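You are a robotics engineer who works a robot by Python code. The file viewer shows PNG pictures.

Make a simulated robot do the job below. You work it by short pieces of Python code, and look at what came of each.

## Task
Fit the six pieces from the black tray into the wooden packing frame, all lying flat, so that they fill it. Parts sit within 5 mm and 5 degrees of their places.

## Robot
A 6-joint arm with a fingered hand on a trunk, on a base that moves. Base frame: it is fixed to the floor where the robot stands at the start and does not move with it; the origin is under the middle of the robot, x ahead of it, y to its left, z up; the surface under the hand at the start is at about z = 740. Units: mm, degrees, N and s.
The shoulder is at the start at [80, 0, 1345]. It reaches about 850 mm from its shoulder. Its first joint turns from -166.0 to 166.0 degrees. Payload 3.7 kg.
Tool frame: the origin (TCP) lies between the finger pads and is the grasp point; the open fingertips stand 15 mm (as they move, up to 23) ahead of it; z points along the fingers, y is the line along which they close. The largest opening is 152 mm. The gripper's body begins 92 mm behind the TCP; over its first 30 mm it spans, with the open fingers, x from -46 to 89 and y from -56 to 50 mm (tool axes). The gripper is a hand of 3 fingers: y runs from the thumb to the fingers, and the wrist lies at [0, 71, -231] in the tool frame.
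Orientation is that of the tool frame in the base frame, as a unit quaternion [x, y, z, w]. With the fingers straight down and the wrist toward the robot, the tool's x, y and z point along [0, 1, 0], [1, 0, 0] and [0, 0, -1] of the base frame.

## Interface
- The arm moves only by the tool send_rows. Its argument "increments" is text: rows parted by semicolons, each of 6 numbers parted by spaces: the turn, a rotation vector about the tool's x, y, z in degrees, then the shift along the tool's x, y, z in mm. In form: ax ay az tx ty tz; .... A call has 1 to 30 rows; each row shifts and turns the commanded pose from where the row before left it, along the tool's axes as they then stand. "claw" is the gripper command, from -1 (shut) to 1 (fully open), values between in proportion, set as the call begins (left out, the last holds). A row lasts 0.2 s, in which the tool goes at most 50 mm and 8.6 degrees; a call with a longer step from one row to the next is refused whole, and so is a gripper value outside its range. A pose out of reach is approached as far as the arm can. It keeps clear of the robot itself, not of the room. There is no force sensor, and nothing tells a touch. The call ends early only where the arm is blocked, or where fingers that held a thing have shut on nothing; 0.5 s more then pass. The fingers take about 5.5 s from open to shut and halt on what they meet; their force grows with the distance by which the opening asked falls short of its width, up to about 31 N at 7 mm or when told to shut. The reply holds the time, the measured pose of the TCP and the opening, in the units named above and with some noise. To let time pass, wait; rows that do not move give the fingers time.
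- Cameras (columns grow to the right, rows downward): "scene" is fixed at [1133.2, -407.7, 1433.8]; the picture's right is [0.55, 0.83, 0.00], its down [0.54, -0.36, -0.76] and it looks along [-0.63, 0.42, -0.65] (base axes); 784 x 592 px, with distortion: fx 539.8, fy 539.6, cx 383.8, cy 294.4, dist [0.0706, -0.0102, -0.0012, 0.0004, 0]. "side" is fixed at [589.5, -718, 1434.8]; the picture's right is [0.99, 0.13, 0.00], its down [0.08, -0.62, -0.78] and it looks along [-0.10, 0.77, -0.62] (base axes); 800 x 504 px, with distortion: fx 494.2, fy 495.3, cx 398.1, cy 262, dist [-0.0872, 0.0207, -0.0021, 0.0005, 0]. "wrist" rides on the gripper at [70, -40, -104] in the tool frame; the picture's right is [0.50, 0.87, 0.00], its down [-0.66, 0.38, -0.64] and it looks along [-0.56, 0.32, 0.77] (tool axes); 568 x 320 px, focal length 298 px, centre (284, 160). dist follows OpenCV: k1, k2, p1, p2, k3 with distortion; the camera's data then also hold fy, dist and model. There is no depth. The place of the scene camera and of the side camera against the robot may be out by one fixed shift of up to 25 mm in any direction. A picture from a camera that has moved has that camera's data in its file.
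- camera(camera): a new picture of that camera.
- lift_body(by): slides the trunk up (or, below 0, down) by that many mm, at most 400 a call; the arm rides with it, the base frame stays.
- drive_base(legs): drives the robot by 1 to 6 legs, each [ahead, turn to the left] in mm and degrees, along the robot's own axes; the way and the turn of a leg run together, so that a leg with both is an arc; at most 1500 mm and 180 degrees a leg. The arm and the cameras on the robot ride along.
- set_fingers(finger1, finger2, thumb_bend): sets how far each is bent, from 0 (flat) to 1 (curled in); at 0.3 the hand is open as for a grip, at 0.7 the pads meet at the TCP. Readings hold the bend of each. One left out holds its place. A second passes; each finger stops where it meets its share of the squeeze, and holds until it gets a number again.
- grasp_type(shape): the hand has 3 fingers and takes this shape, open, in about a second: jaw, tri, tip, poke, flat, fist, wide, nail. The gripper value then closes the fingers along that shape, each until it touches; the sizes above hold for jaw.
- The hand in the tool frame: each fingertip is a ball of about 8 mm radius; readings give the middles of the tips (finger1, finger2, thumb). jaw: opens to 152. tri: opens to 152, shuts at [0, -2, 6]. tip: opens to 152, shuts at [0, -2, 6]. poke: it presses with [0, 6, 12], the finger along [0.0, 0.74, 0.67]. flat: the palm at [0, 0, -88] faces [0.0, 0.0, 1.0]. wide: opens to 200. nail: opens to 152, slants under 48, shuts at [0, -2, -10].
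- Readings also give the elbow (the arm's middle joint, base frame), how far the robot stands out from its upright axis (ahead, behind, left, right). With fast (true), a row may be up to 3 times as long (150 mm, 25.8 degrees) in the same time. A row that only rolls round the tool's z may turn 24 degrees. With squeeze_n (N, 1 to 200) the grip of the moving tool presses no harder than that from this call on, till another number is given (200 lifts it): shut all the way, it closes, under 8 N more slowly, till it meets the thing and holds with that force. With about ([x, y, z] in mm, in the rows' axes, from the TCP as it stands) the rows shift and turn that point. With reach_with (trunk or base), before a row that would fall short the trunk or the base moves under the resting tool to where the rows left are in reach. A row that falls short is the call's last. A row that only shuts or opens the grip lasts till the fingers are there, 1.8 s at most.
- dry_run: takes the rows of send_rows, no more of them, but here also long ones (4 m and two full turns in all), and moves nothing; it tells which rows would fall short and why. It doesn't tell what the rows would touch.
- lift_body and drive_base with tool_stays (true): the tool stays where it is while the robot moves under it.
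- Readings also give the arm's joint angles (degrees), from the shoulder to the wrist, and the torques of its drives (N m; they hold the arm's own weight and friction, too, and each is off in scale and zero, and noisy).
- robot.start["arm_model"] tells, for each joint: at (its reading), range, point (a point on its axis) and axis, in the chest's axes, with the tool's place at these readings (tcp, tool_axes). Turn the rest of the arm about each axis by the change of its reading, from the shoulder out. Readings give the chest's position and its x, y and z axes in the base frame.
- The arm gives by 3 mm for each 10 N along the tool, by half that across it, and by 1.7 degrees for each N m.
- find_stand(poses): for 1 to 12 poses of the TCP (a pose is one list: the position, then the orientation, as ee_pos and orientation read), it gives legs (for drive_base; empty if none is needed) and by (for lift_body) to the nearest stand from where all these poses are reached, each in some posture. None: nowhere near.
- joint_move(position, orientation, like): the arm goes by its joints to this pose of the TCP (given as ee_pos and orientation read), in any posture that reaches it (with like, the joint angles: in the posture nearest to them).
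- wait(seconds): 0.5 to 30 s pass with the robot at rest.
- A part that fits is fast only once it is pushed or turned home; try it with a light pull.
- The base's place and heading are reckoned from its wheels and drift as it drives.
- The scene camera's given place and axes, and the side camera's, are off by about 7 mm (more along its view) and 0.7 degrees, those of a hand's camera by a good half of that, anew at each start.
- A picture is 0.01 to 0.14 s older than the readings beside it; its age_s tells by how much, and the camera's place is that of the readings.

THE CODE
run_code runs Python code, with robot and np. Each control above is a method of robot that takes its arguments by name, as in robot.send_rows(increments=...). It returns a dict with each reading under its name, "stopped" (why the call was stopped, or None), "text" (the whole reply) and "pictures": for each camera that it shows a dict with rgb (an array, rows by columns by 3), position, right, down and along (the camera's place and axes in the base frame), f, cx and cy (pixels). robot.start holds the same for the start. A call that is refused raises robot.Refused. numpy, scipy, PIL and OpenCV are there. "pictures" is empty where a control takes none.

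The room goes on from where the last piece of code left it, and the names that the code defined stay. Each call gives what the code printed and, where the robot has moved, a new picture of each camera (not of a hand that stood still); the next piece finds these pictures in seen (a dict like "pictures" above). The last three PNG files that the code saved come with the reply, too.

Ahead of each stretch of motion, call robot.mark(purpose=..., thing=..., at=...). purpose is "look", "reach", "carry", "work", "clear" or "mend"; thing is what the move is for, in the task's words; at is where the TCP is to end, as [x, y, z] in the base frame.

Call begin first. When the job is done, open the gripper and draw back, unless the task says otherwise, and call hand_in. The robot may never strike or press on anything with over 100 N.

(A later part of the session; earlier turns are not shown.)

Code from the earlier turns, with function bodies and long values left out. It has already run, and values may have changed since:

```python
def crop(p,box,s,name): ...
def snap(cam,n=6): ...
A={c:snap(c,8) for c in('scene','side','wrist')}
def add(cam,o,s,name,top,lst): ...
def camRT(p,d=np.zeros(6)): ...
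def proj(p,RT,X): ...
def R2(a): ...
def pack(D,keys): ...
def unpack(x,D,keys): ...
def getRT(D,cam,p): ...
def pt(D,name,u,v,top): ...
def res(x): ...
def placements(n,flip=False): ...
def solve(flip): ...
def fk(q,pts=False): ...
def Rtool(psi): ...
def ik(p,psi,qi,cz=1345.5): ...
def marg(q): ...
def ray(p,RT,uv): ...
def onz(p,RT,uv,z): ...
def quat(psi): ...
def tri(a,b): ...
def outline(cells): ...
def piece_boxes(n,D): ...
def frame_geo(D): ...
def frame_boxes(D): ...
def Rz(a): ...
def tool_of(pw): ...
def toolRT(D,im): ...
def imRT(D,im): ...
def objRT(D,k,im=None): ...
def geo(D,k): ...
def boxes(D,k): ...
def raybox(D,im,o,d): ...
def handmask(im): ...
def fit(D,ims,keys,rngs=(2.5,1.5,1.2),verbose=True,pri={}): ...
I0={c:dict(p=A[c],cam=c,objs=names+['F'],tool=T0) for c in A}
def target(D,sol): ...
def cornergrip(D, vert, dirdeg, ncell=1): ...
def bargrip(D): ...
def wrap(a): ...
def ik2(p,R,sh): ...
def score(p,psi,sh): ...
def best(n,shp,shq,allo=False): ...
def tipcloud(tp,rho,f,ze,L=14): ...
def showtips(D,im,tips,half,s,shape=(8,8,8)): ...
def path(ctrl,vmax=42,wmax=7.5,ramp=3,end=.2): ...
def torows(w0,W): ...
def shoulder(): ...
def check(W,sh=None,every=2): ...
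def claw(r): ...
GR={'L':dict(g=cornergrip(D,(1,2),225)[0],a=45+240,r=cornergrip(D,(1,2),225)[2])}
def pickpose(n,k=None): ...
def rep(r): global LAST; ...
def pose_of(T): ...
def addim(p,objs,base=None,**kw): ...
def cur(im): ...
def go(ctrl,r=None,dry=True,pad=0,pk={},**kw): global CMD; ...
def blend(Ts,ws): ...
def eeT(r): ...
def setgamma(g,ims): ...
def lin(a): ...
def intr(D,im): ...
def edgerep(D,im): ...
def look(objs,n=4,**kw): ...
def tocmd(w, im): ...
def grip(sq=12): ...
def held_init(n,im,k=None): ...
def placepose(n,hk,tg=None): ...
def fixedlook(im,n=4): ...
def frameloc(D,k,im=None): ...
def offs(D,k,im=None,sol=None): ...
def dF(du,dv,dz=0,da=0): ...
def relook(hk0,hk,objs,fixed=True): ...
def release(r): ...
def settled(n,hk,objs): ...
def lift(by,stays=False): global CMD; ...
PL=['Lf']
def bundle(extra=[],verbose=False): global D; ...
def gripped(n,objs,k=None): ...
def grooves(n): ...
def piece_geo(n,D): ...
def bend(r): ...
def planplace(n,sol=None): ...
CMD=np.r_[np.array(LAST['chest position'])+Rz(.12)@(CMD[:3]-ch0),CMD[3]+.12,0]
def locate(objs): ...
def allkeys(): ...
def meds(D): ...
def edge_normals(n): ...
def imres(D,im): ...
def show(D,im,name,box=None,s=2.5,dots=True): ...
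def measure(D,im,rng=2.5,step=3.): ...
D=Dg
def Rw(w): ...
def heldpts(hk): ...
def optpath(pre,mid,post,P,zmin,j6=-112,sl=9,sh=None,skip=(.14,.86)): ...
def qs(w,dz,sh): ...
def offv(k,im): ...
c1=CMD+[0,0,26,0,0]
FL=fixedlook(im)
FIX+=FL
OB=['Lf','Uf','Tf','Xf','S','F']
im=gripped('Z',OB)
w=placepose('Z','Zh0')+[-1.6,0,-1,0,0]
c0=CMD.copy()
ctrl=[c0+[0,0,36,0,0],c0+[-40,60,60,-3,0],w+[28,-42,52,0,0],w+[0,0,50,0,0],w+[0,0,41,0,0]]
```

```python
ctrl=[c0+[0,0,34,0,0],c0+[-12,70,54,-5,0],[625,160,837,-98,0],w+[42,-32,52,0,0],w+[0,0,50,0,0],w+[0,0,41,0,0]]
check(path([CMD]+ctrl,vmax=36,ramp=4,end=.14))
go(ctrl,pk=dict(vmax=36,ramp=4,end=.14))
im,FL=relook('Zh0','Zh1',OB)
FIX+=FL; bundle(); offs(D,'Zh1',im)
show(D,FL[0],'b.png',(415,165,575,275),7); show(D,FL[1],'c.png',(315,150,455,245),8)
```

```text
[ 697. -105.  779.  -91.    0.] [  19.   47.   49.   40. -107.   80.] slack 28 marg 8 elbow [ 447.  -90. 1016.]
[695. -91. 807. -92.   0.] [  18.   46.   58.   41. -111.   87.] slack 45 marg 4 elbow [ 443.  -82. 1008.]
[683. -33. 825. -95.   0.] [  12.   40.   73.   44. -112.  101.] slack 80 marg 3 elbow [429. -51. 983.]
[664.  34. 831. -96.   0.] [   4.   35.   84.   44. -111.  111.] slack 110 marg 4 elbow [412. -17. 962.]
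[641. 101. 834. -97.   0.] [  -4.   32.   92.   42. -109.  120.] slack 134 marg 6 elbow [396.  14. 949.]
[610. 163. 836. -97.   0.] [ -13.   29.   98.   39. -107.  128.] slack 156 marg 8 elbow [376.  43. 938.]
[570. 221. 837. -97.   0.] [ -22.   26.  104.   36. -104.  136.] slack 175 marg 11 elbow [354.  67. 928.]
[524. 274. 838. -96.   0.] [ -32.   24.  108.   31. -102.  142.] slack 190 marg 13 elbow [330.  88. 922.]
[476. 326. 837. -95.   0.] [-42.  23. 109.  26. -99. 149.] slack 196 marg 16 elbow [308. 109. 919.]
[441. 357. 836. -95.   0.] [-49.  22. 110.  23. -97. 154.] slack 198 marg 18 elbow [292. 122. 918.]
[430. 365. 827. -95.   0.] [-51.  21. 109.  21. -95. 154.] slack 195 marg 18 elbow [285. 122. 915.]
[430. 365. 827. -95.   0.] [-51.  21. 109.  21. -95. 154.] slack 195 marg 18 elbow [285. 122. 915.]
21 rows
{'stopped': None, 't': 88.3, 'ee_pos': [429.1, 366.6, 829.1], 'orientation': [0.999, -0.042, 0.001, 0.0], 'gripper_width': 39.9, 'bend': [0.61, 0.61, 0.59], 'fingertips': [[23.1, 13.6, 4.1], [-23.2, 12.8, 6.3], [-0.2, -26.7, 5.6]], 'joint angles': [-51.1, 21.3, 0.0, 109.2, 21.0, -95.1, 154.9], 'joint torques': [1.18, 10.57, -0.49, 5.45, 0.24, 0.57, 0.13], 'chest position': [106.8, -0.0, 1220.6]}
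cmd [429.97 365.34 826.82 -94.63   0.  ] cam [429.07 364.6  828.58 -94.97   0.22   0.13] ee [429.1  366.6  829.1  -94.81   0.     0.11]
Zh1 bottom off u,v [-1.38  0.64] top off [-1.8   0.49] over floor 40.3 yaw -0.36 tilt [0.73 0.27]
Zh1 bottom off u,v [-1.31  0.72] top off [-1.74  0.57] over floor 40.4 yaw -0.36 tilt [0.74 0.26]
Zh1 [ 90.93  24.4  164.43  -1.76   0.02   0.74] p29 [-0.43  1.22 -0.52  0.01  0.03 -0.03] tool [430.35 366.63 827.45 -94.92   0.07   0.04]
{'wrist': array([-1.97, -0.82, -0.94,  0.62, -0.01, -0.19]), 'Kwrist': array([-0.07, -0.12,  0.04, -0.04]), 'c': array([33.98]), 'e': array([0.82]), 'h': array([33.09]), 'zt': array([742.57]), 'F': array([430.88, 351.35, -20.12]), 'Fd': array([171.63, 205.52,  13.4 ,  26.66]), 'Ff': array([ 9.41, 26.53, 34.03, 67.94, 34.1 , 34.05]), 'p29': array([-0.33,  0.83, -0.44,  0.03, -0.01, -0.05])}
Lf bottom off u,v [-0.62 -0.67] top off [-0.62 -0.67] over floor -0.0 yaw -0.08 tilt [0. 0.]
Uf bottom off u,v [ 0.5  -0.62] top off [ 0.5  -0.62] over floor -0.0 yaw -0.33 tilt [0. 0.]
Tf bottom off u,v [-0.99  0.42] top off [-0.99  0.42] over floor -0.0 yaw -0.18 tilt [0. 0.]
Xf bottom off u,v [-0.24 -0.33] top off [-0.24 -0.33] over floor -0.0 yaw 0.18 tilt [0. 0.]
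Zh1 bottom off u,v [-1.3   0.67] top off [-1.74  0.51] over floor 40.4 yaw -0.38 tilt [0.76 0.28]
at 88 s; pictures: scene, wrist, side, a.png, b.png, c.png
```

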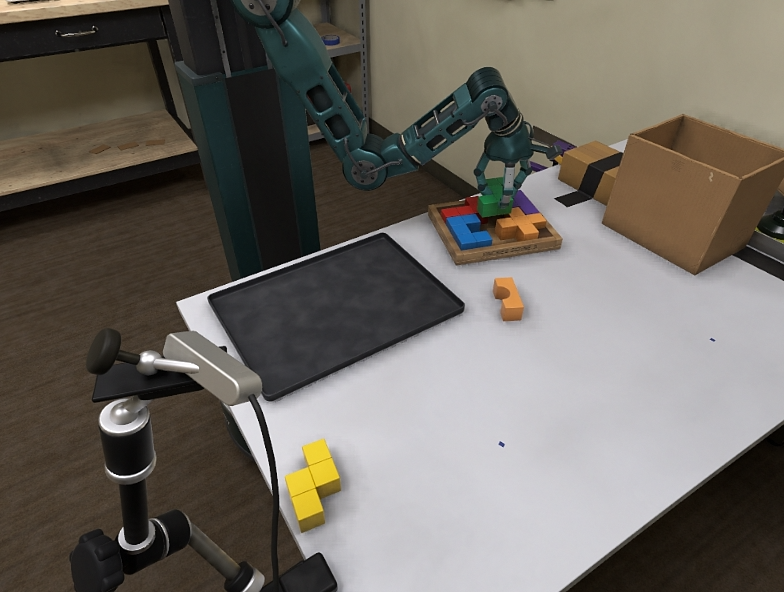

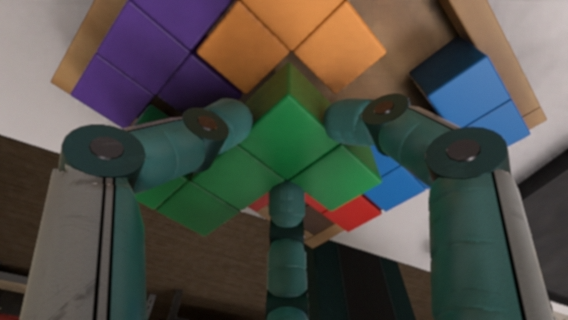

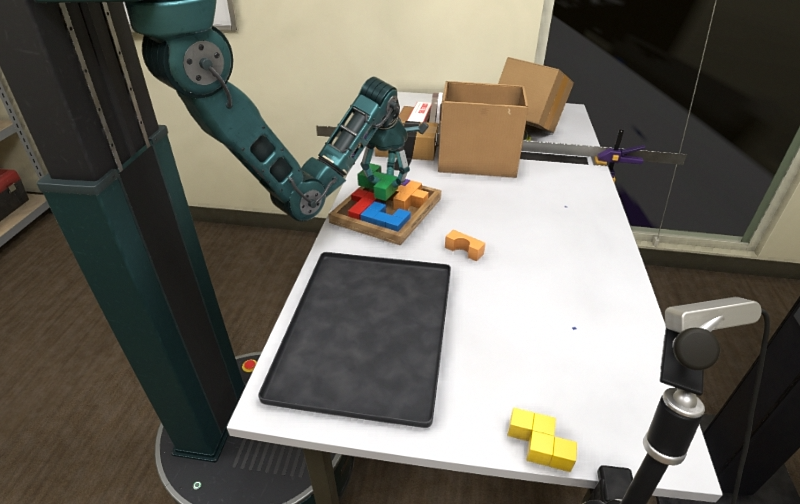

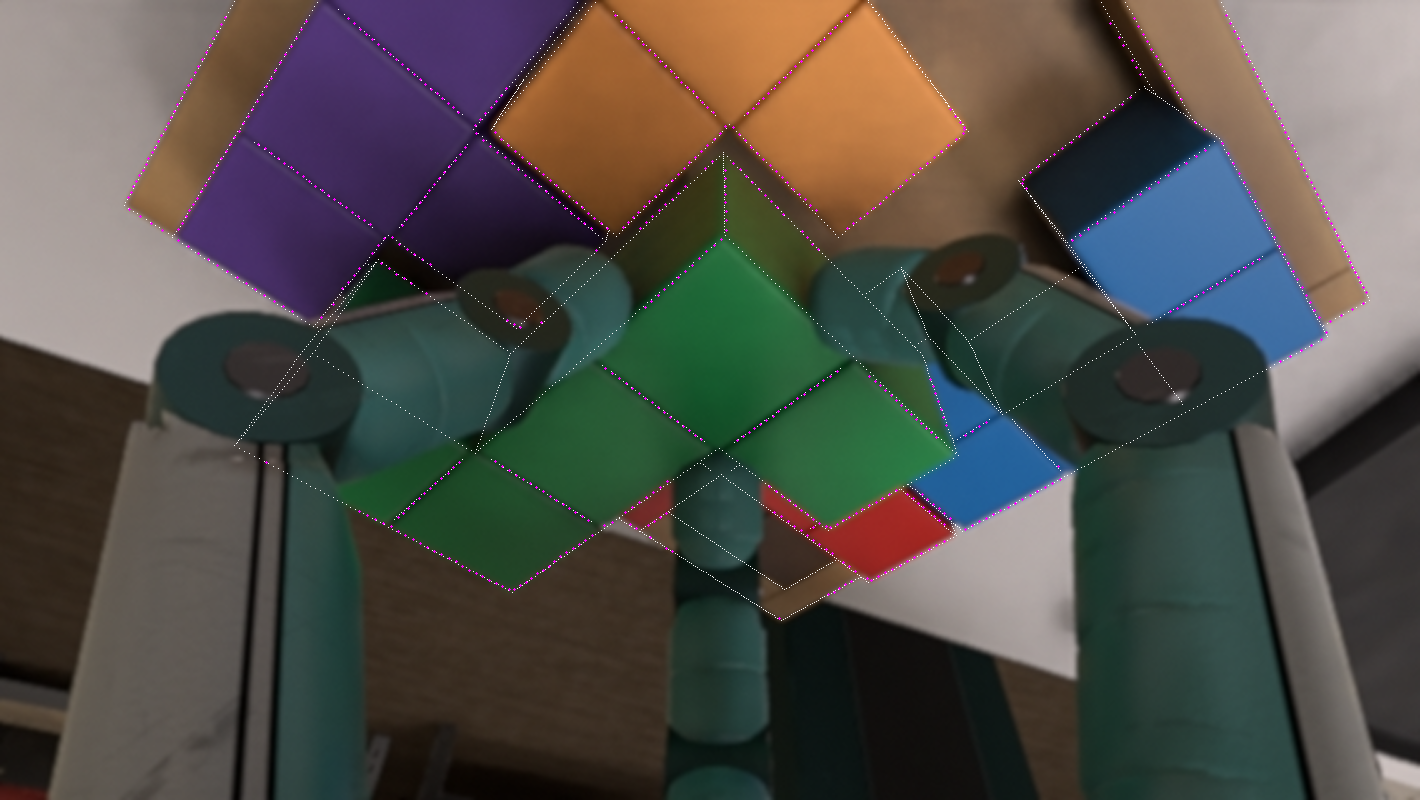

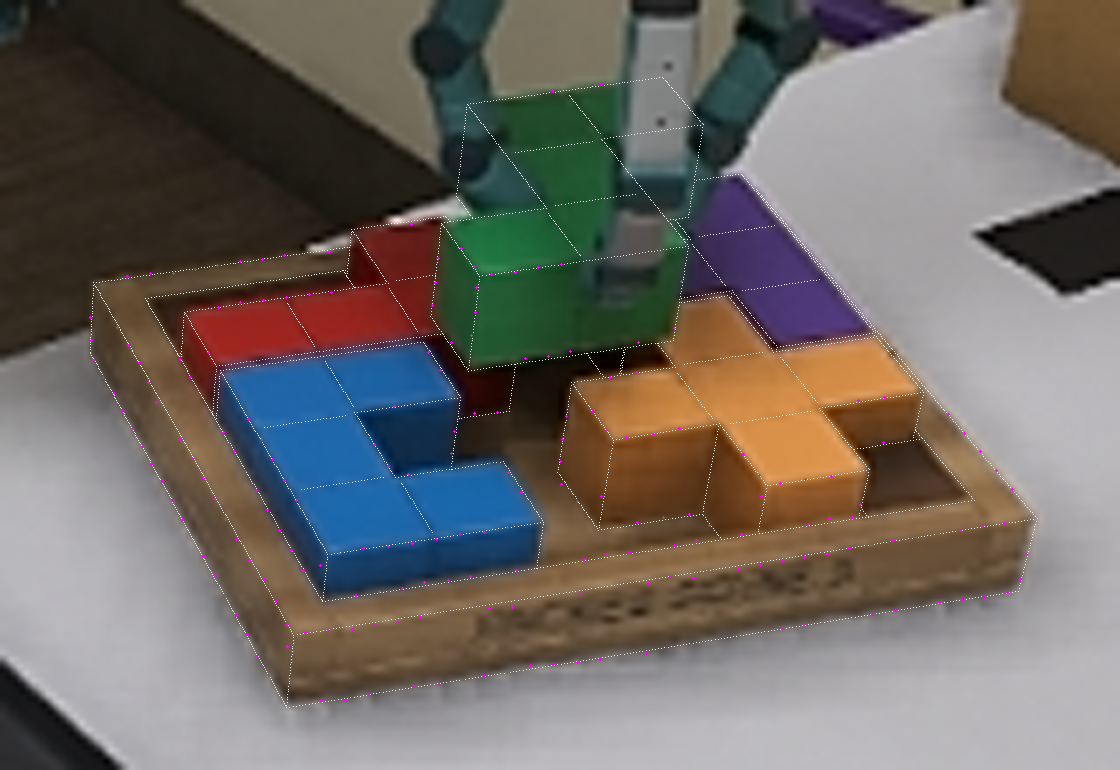

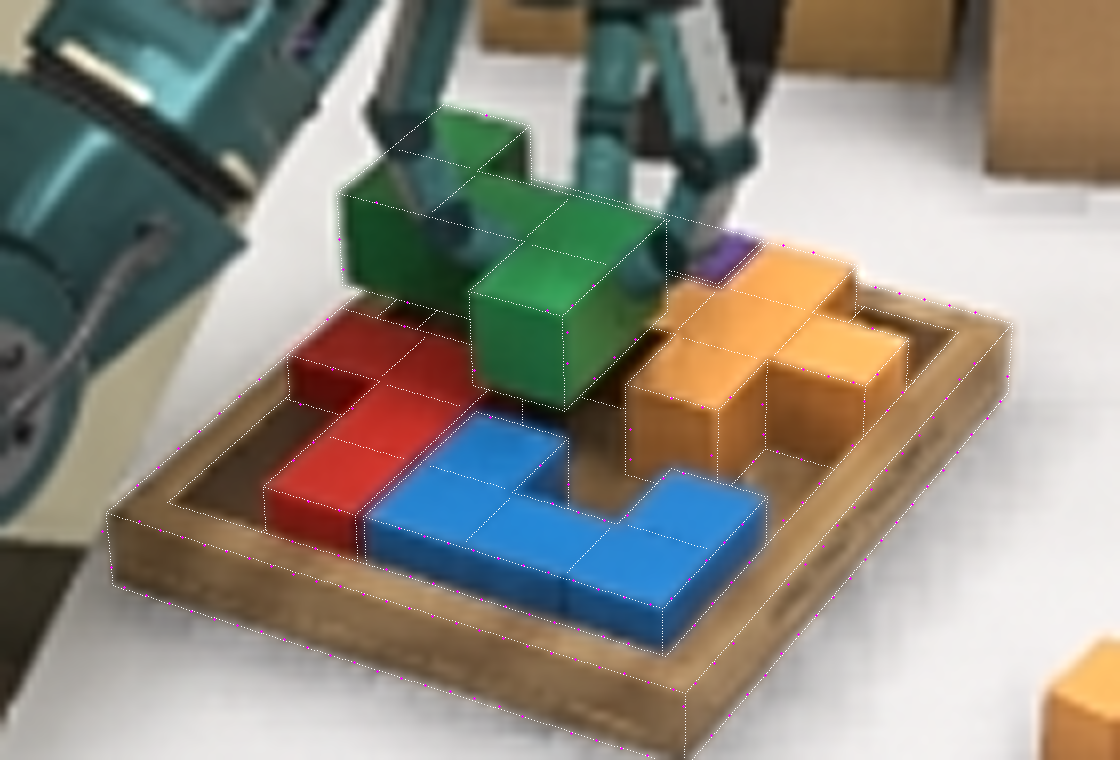

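```python
c0=CMD.copy()
go([c0+dF(.5,-.85,-4.5,.38)],pk=dict(vmax=2.5,ramp=1,end=.7))
im,FL=relook('Zh1','Zh2',OB,fixed=False); o_=offv('Zh2',im)
assert -1.6<o_[0]<0 and -1.3<o_[1]<.55 and abs(o_[3])<.45
go([CMD+dF(0,0,-5),CMD+dF(-.4-o_[0],-.3-o_[1],21.5-o_[2])],pk=dict(vmax=4,ramp=2,end=.4))
im,FL=relook('Zh2','Zh3',OB,fixed=False); o_=offv('Zh3',im)
```

```text
3 rows
{'stopped': None, 't': 89.3, 'ee_pos': [430.6, 365.1, 823.6], 'orientation': [0.999, -0.039, -0.001, 0.003], 'gripper_width': 39.9, 'bend': [0.61, 0.61, 0.59], 'fingertips': [[23.1, 13.6, 4.1], [-23.2, 12.8, 6.3], [-0.2, -26.7, 5.6]], 'joint angles': [-50.9, 21.3, 0.0, 108.4, 21.3, -94.9, 154.1], 'joint torques': [0.79, 11.11, -0.99, 5.36, 0.24, 0.56, 0.22], 'chest position': [106.8, -0.0, 1220.6]}
cmd [430.15 364.37 822.32 -94.25   0.  ] cam [430.51 363.71 824.09 -94.45  -0.31  -0.14] ee [430.6  365.1  823.6  -94.47  -0.35  -0.1 ]
Zh2 bottom off u,v [-0.04 -0.75] top off [-0.49 -0.63] over floor 35.9 yaw 0.19 tilt [ 0.79 -0.2 ]
Zh2 [ 90.88  24.27 164.47  -1.76   0.02   0.76] p30 [-0.26  0.71 -0.05 -0.2  -0.01  0.08] tool [431.31 365.25 823.15 -94.41  -0.38  -0.05]
6 rows
{'stopped': None, 't': 91.0, 'ee_pos': [430.4, 365.7, 808.5], 'orientation': [0.999, -0.039, -0.001, 0.003], 'gripper_width': 39.9, 'bend': [0.61, 0.61, 0.59], 'fingertips': [[23.1, 13.6, 4.1], [-23.2, 12.8, 6.3], [-0.2, -26.7, 5.6]], 'joint angles': [-50.8, 20.1, 0.0, 106.5, 21.3, -92.2, 152.9], 'joint torques': [0.27, 10.78, -0.42, 5.61, 0.12, 0.51, 0.15], 'chest position': [106.7, -0.0, 1220.6]}
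cmd [429.96 364.92 807.93 -94.25   0.  ] cam [430.44 365.41 807.86 -94.48  -0.21  -0.01] ee [430.4  365.7  808.5  -94.47  -0.35  -0.1 ]
Zh3 bottom off u,v [ 0.34 -0.41] top off [ 0.01 -0.35] over floor 21.1 yaw 0.14 tilt [ 0.57 -0.1 ]
Zh3 [ 91.11  24.3  164.4   -2.02  -0.07   0.54] p31 [ 0.66  0.01  0.39 -0.17  0.    0.11] tool [432.07 365.45 808.46 -94.39  -0.33  -0.02]
at 91 s; pictures: scene, wrist, side, a.png
```

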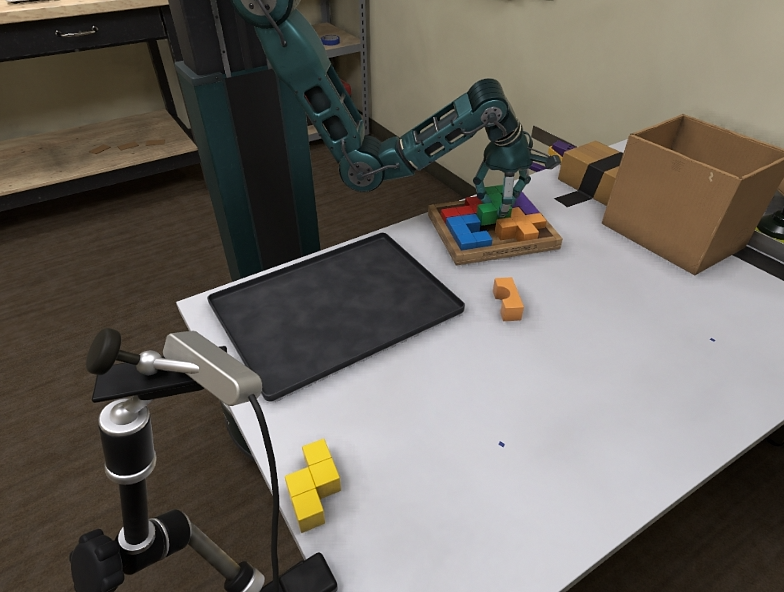

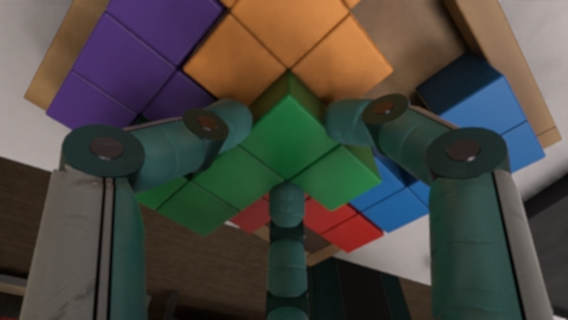

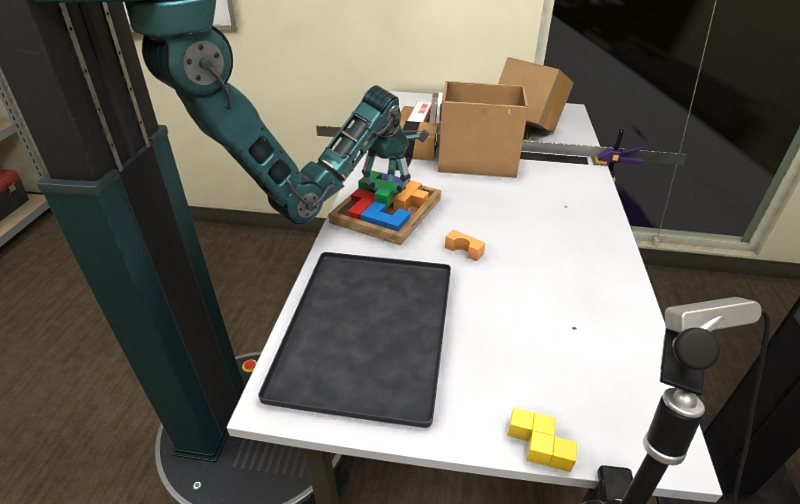

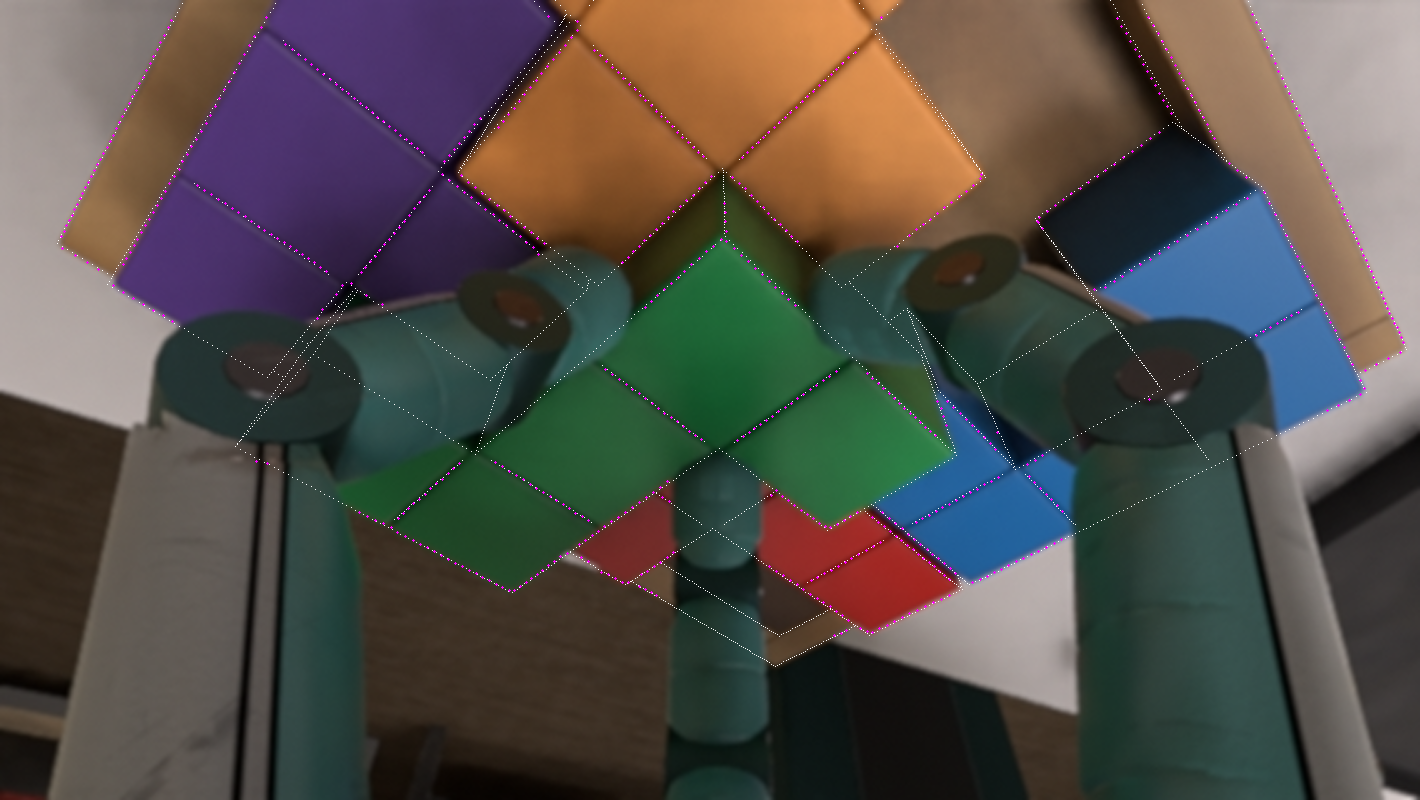

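```python
top=D['zt'][0]+D['Ff'][0]+D['h'][0]; dz=top+14.2-cur(im)[2]; print(dz)
go([CMD+dF(-.8,0,dz)],pk=dict(vmax=3,ramp=1,end=.6))
im,FL=relook('Zh3','Zh4',OB,fixed=False); o_=offv('Zh4',im)
assert o_[2]<14.5 and abs(D['Zh4'][5]-D['Zh3'][5])<1.2
robot.mark(purpose='clear',thing='green Z piece',at=[float(a) for a in CMD[:3]+[0,0,25]])
release(34)
im=settled('Z','Zh4',OB)
```

```text
-9.188160067172134
4 rows
{'stopped': None, 't': 92.2, 'ee_pos': [429.5, 365.2, 800.5], 'orientation': [0.999, -0.039, -0.001, 0.003], 'gripper_width': 39.9, 'bend': [0.61, 0.61, 0.59], 'fingertips': [[23.1, 13.6, 4.1], [-23.2, 12.8, 6.3], [-0.2, -26.7, 5.6]], 'joint angles': [-51.0, 19.4, 0.0, 105.6, 21.2, -90.7, 152.5], 'joint torques': [0.76, 10.59, -0.64, 6.27, 0.27, 0.41, 0.23], 'chest position': [106.8, -0.0, 1220.6]}
cmd [429.21 365.2  798.74 -94.25   0.  ] cam [429.52 365.71 801.01 -94.52  -0.29   0.  ] ee [429.5  365.2  800.5  -94.47  -0.35  -0.1 ]
Zh4 bottom off u,v [-0.7  -0.09] top off [-1.09 -0.08] over floor 12.9 yaw 0.10 tilt [ 0.68 -0.02]
Zh4 [ 91.08  24.29 164.41  -1.98  -0.01   0.64] p32 [ 0.52  0.53  0.46 -0.03 -0.04  0.07] tool [431.09 366.03 800.35 -94.44  -0.21   0.01]
{'stopped': None, 't': 93.4, 'ee_pos': [430.8, 366.0, 802.4], 'orientation': [0.999, -0.039, -0.001, 0.002], 'gripper_width': 52.4, 'bend': [0.57, 0.57, 0.56], 'fingertips': [[28.9, 17.3, 6.3], [-28.6, 17.4, 6.4], [-0.4, -33.6, 5.7]], 'joint angles': [-51.0, 19.5, 0.0, 105.7, 21.2, -90.7, 152.6], 'joint torques': [0.44, 10.52, -0.51, 5.25, 0.11, 0.42, 0.24], 'chest position': [106.7, -0.1, 1220.6]}
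cmd [429.21 365.2  798.74 -94.25   0.  ] cam [429.89 365.7  801.2  -94.48  -0.28  -0.09] ee [430.8  366.   802.4  -94.47  -0.23  -0.11]
Zf bottom off u,v [ 0.11 -1.32] top off [ 0.11 -1.32] over floor -0.0 yaw 1.19 tilt [0. 0.]
[430.94 366.09 801.05 -94.41  -0.11   0.07] 0.6710412372538148
at 93 s; pictures: scene, wrist, side, a.png, b.png
```

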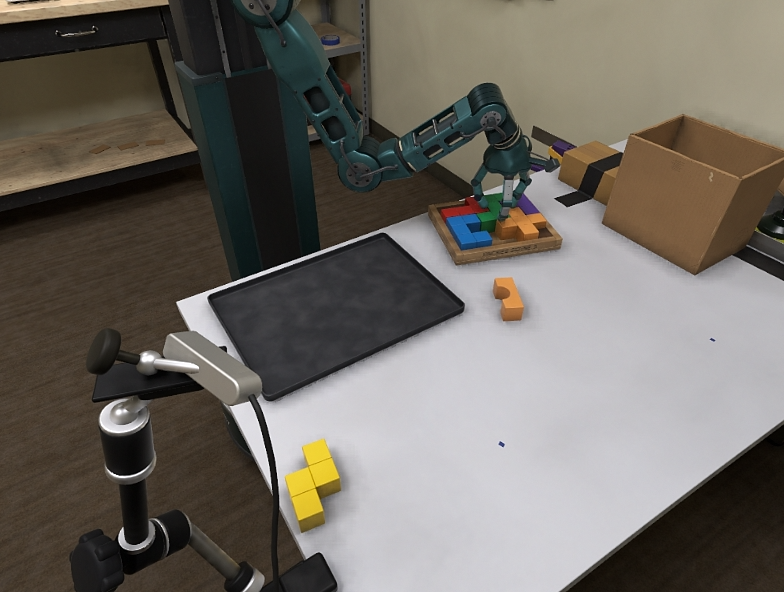

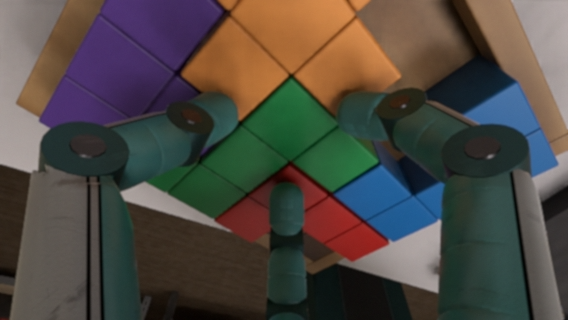

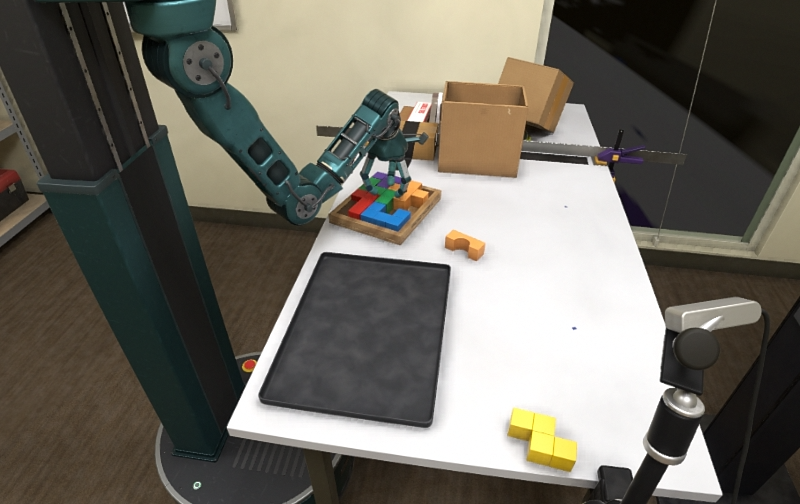

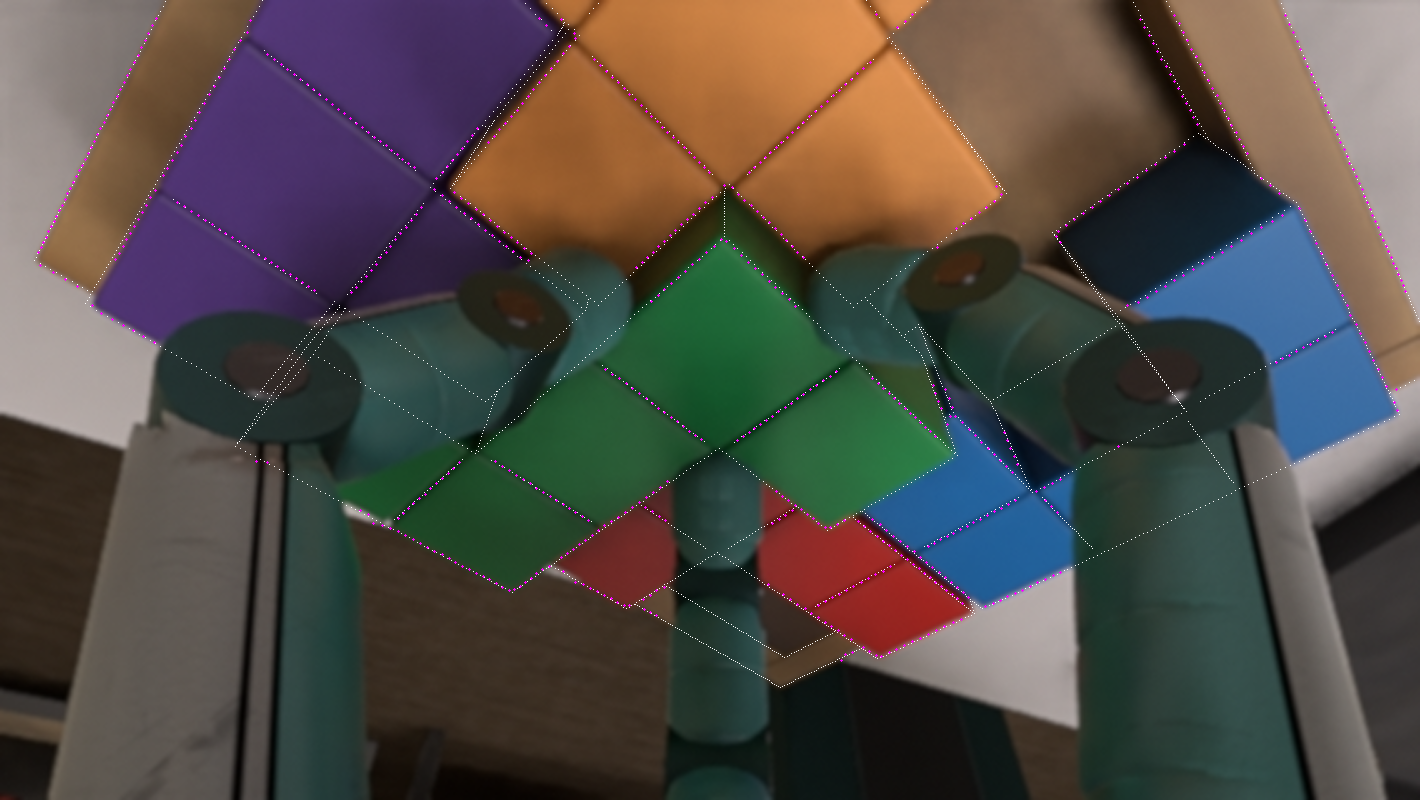

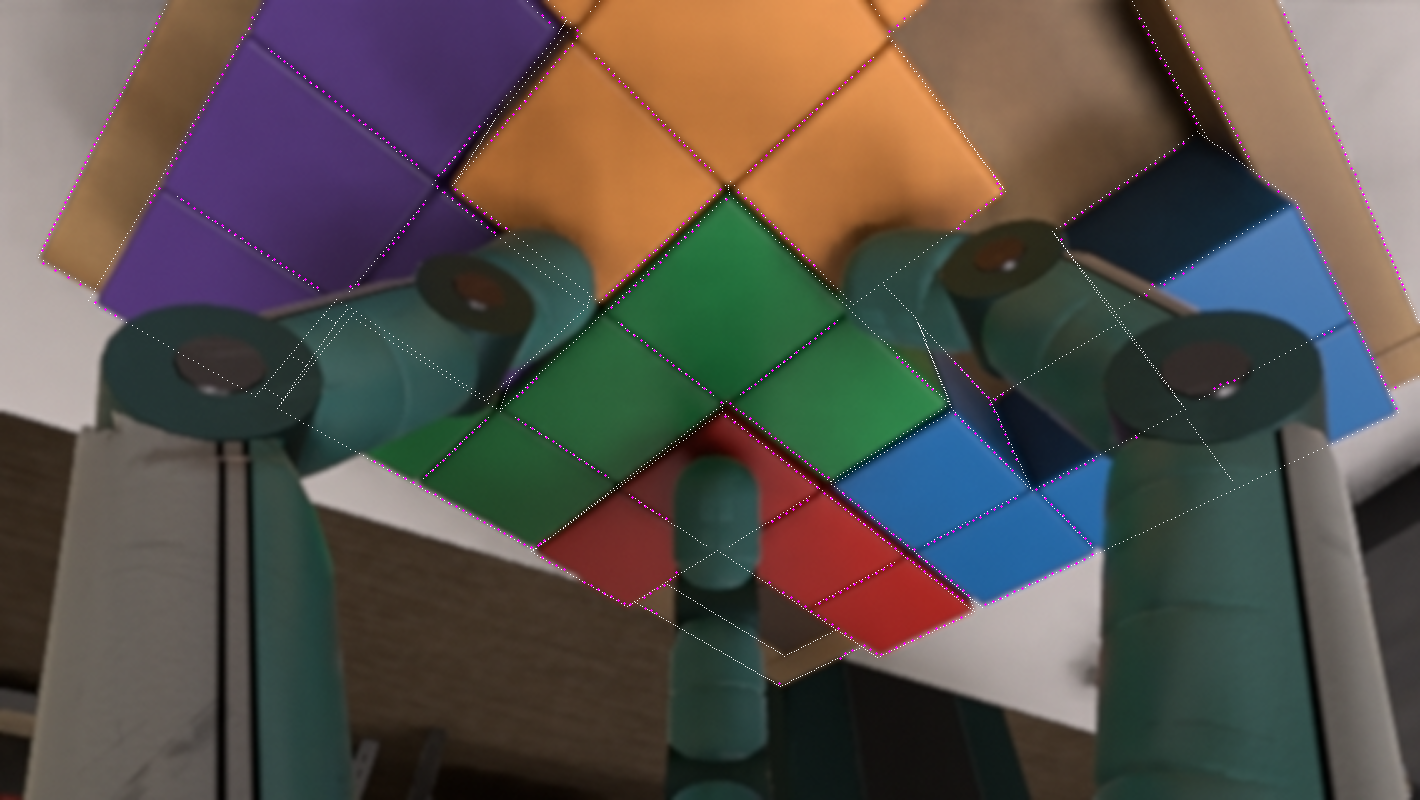

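```python
RT0={c:imRT(D,I0[c]) for c in I0}
g=(255*(A['scene']['rgb']/255.)**0.55).astype(np.uint8); crop(g,(50,310,370,592),4,'a.png')
g=(255*(A['side']['rgb']/255.)**0.55).astype(np.uint8); crop(g,(490,280,800,504),4,'b.png')
print('ball',tri((124,412),(684,403)),'collar',tri((129,466),(665,448)))
for a in [(135,545),(172,531),(205,552),(240,578),(255,588),(97,560)]:
    t,d=ray(A['scene'],RT0['scene'],a); d=d[0]
    P=[t+d*(z-t[2])/d[2] for z in(780,820,860,900,940)]
    print(a,[(x.round().astype(int).tolist(),proj(A['side'],RT0['side'],x)[0].round().astype(int).tolist()) for x in P])
print('clamp',onz(A['scene'],RT0['scene'],[(320,553),(337,584),(283,572)],760),onz(A['side'],RT0['side'],[(600,466),(630,469)],760))
print('cam ends',tri((178,345),(672,316)),tri((250,387),(755,310)))
```

```text
ball (array([ 808.18, -424.72, 1081.72]), np.float64(3.593307992000606)) collar (array([ 810.54, -436.78, 1024.63]), np.float64(1.9007038416282895))
(135, 545) [([724, -481, 780], [527, 582]), ([750, -476, 820], [555, 568]), ([775, -471, 860], [586, 553]), ([801, -466, 900], [620, 536]), ([827, -461, 940], [657, 516])]
(172, 531) [([733, -441, 780], [532, 548]), ([758, -438, 820], [559, 536]), ([783, -436, 860], [588, 521]), ([808, -433, 900], [621, 506]), ([833, -430, 940], [656, 488])]
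(205, 552) [([779, -417, 780], [567, 533]), ([801, -416, 820], [593, 521]), ([824, -414, 860], [621, 507]), ([846, -413, 900], [651, 492]), ([868, -412, 940], [685, 475])]
(240, 578) [([830, -394, 780], [603, 519]), ([849, -394, 820], [628, 507]), ([868, -394, 860], [654, 494]), ([887, -394, 900], [683, 479]), ([906, -395, 940], [714, 463])]
(255, 588) [([849, -384, 780], [617, 513]), ([867, -385, 820], [641, 501]), ([885, -386, 860], [666, 488]), ([903, -386, 900], [695, 474]), ([921, -387, 940], [725, 458])]
(97, 560) [([717, -521, 780], [522, 618]), ([743, -514, 820], [552, 603]), ([769, -506, 860], [585, 586]), ([795, -498, 900], [620, 568]), ([821, -491, 940], [659, 547])]
clamp [[ 847.79 -303.33  760.  ]
 [ 889.38 -303.39  760.  ]
 [ 842.34 -349.53  760.  ]] [[ 844.79 -305.01  760.  ]
 [ 888.6  -305.36  760.  ]]
cam ends (array([ 801.16, -367.73, 1123.61]), np.float64(6.545569405879777)) (array([ 880.94, -344.6 , 1126.88]), np.float64(7.44104369587245))
at 93 s; pictures: a.png, b.png
```

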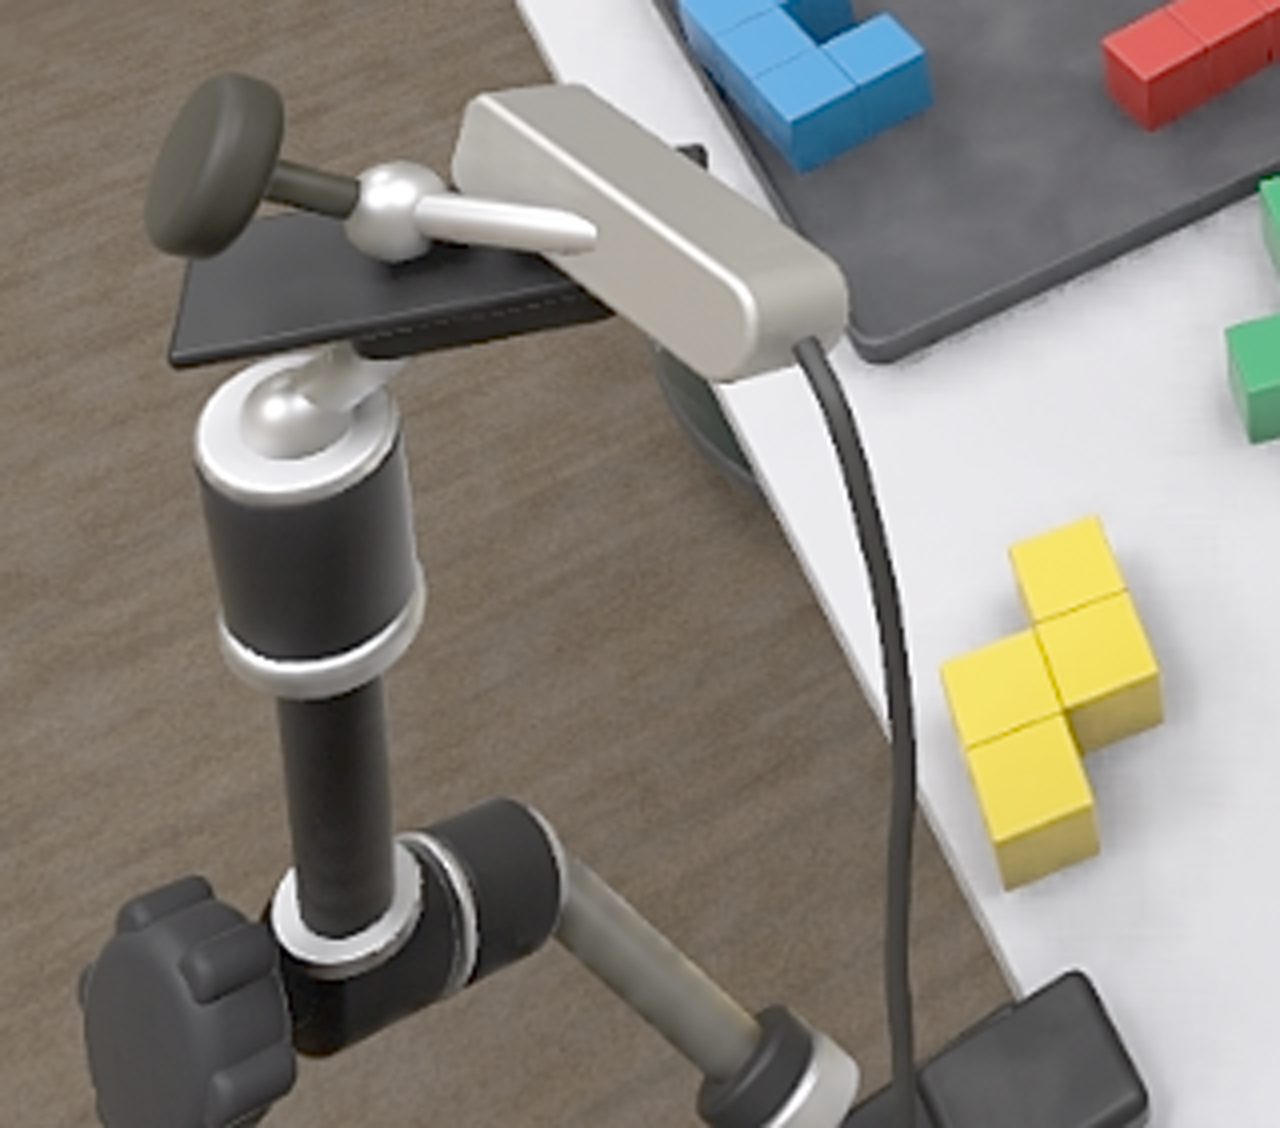

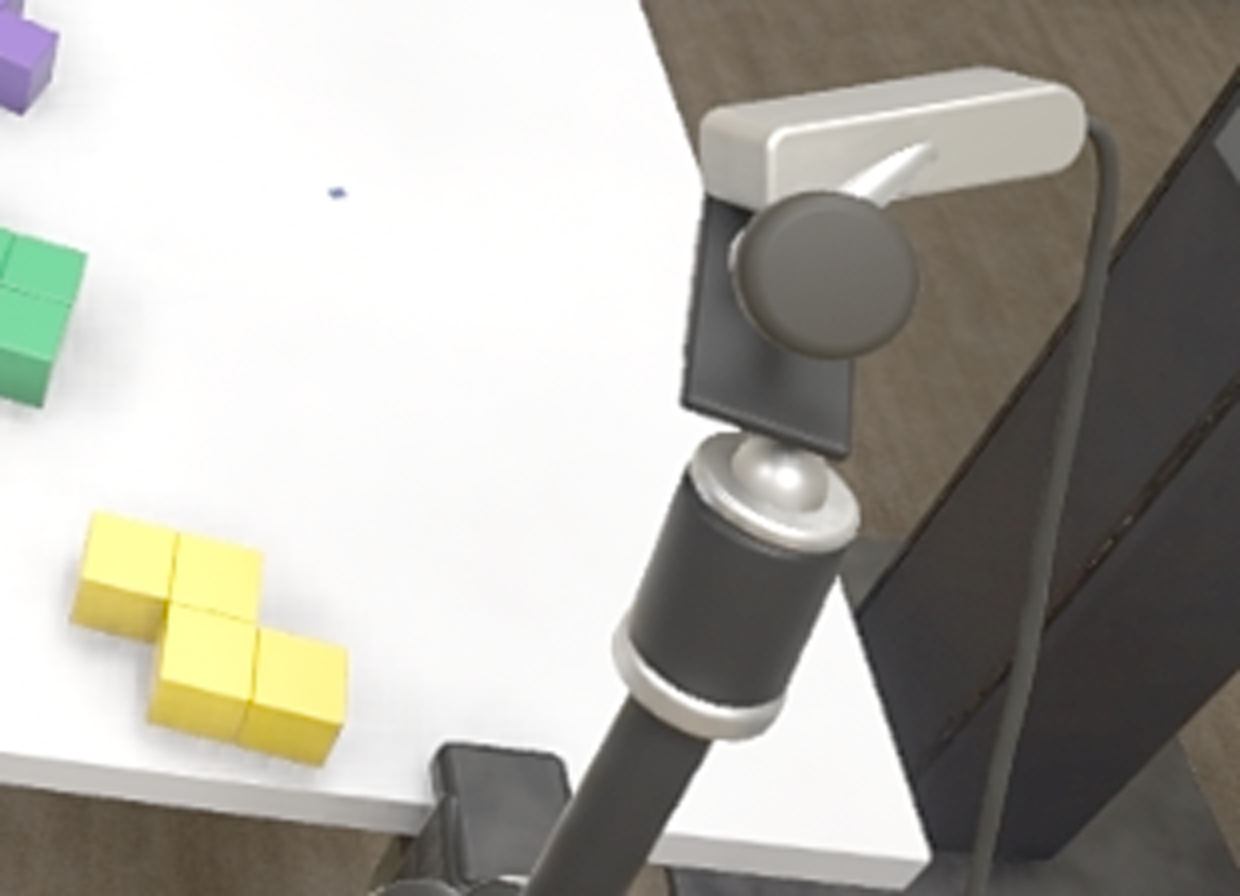

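```python
PL.append('Zf')
GR['S']=dict(g=np.array([44.4,52.5]),a=176)
w=pickpose('S'); w[3]-=360; print(w,planplace('S'),*[qs(w_,dz,shoulder()) for w_ in(w,planplace('S')) for dz in(0,26,50)])
c1=CMD+[0,0,16,0,0]
ctrl=[c1+[45,-55,12,-3,0],[620,40,826,-148,0],w+[-22,45,44,6,0],w+[0,0,24,0,0]]
W=path([c1]+ctrl,vmax=44,ramp=4,end=.18); check(W)
t=robot.dry_run(increments=torows(CMD,[c1]+list(W)+[w]))['text']; print(t); assert 'every row' in t
go([c1],pk=dict(vmax=12,ramp=1,end=.7))
robot.mark(purpose='reach',thing='yellow S piece',at=[float(a) for a in w[:3]])
go(ctrl,r=42,pk=dict(vmax=44,ramp=4,end=.18))
OB=['Lf','Uf','Tf','Xf','Zf','S','F']
im=locate(OB); FL=fixedlook(im); FIX+=FL; bundle(); show(D,im,'a.png'); print(pickpose('S'),cur(im))
show(D,FL[0],'b.png',(415,165,575,275),7)
```

```text
[ 758.26 -248.66  775.66 -194.33    0.  ] [ 453.25  318.05  784.07 -114.12    0.  ] [ 38  -51  167 s 13 e1040] [ 45  -57  168 s 22 e1037] [ 50  -62  169 s 30 e1038] [111  -86  164 s203 e 896] [114  -91  165 s216 e 901] [117  -96  166 s226 e 906]
[434. 359. 816. -95.   0.] [-50.  20. 108.  22. -94. 153.] slack 192 marg 19 elbow [282. 115. 912.]
[457. 327. 821. -98.   0.] [-45.  19. 111.  23. -96. 152.] slack 204 marg 19 elbow [289. 101. 909.]
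[ 497.  264.  825. -107.    0.] [-34.  17. 115.  24. -99. 152.] slack 220 marg 16 elbow [297.  75. 905.]
[ 538.  192.  826. -119.    0.] [-22.  16. 117.  24. -99. 153.] slack 228 marg 16 elbow [305.  49. 902.]
[ 577.  119.  826. -133.    0.] [-11.  17. 116.  22. -98. 154.] slack 222 marg 17 elbow [317.  26. 904.]
[ 615.   46.  825. -146.    0.] [ -1.  20. 111.  20. -95. 156.] slack 202 marg 16 elbow [335.   3. 911.]
[ 652.  -29.  824. -159.    0.] [  8.  24. 103.  18. -91. 158.] slack 171 marg 14 elbow [358. -23. 925.]
[ 688. -103.  822. -172.    0.] [ 15.  31.  91.  15. -84. 160.] slack 130 marg 12 elbow [385. -52. 945.]
[ 724. -178.  816. -184.    0.] [ 20.  39.  74.  11. -74. 164.] slack 80 marg 8 elbow [414. -84. 978.]
[ 749. -229.  807. -192.    0.] [ 24.  47.  55.   9. -64. 167.] slack 40 marg 5 elbow [ 438. -109. 1014.]
[ 758. -249.  800. -194.    0.] [ 25.  52.  44.   8. -57. 168.] slack 22 marg 4 elbow [ 450. -121. 1037.]
[ 758. -249.  800. -194.    0.] [ 25.  52.  44.   8. -57. 168.] slack 22 marg 4 elbow [ 450. -121. 1037.]
every row is in reach
fingertips at the last pose, as now bent (base frame): [[733.0, -274.0, 772.0], [747.0, -218.0, 772.0], [790.0, -259.0, 772.0]]
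2 rows
{'stopped': None, 't': 94.0, 'ee_pos': [429.7, 365.9, 815.5], 'orientation': [0.999, -0.039, -0.001, 0.002], 'gripper_width': 52.6, 'bend': [0.57, 0.57, 0.56], 'fingertips': [[28.9, 17.3, 6.3], [-28.6, 17.4, 6.4], [-0.4, -33.6, 5.7]], 'joint angles': [-50.8, 20.5, 0.0, 107.7, 21.4, -93.6, 153.6], 'joint torques': [1.02, 10.52, -0.59, 5.04, 0.23, 0.25, 0.17], 'chest position': [106.7, -0.1, 1220.6]}
21 rows
{'stopped': None, 't': 98.6, 'ee_pos': [756.2, -251.6, 802.7], 'orientation': [-0.612, 0.79, -0.002, -0.002], 'gripper_width': 68.5, 'bend': [0.52, 0.52, 0.52], 'fingertips': [[36.5, 21.8, 5.7], [-35.7, 20.7, 6.1], [0.1, -41.7, 6.0]], 'joint angles': [25.0, 51.6, 0.0, 45.2, 7.7, -57.6, 167.6], 'joint torques': [0.9, 16.44, -0.38, 5.94, 0.05, 0.32, 0.12], 'chest position': [106.8, -0.4, 1220.6]}
cmd [ 758.26 -248.66  799.66 -194.33    0.  ] cam [ 756.29 -251.69  803.14  165.69    0.04    0.28] ee [ 756.2  -251.6   802.7   165.53    0.04    0.32]
p34 [-0.6   0.82  1.12 -0.09  0.35 -0.01] 0.3876960888536494
{'wrist': array([-2.  , -0.78, -1.15,  0.62,  0.04, -0.21]), 'Kwrist': array([-0.06, -0.  , -0.01, -0.07]), 'c': array([34.]), 'e': array([0.84]), 'h': array([33.13]), 'zt': array([742.63]), 'F': array([430.93, 351.46, -20.1 ]), 'Fd': array([171.6 , 205.76,  13.38,  26.69]), 'Ff': array([ 9.41, 26.52, 34.01, 68.03, 34.07, 34.05]), 'p34': array([-0.39,  0.54,  1.04, -0.02,  0.25, -0.02])}
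Lf bottom off u,v [-0.54 -0.71] top off [-0.54 -0.71] over floor 0.0 yaw -0.02 tilt [0. 0.]
Uf bottom off u,v [ 0.49 -0.75] top off [ 0.49 -0.75] over floor 0.0 yaw -0.31 tilt [0. 0.]
Tf bottom off u,v [-0.86  0.35] top off [-0.86  0.35] over floor 0.0 yaw -0.04 tilt [0. 0.]
Xf bottom off u,v [-0.39 -0.3 ] top off [-0.39 -0.3 ] over floor 0.0 yaw 0.20 tilt [0. 0.]
Zf bottom off u,v [ 0.03 -1.29] top off [ 0.03 -1.29] over floor 0.0 yaw 1.21 tilt [0. 0.]
[ 758.52 -248.69  775.77  165.69    0.  ] [ 756.7  -250.06  802.57  165.49   -0.22    0.25]
at 99 s; pictures: scene, wrist, side, a.png, b.png
```

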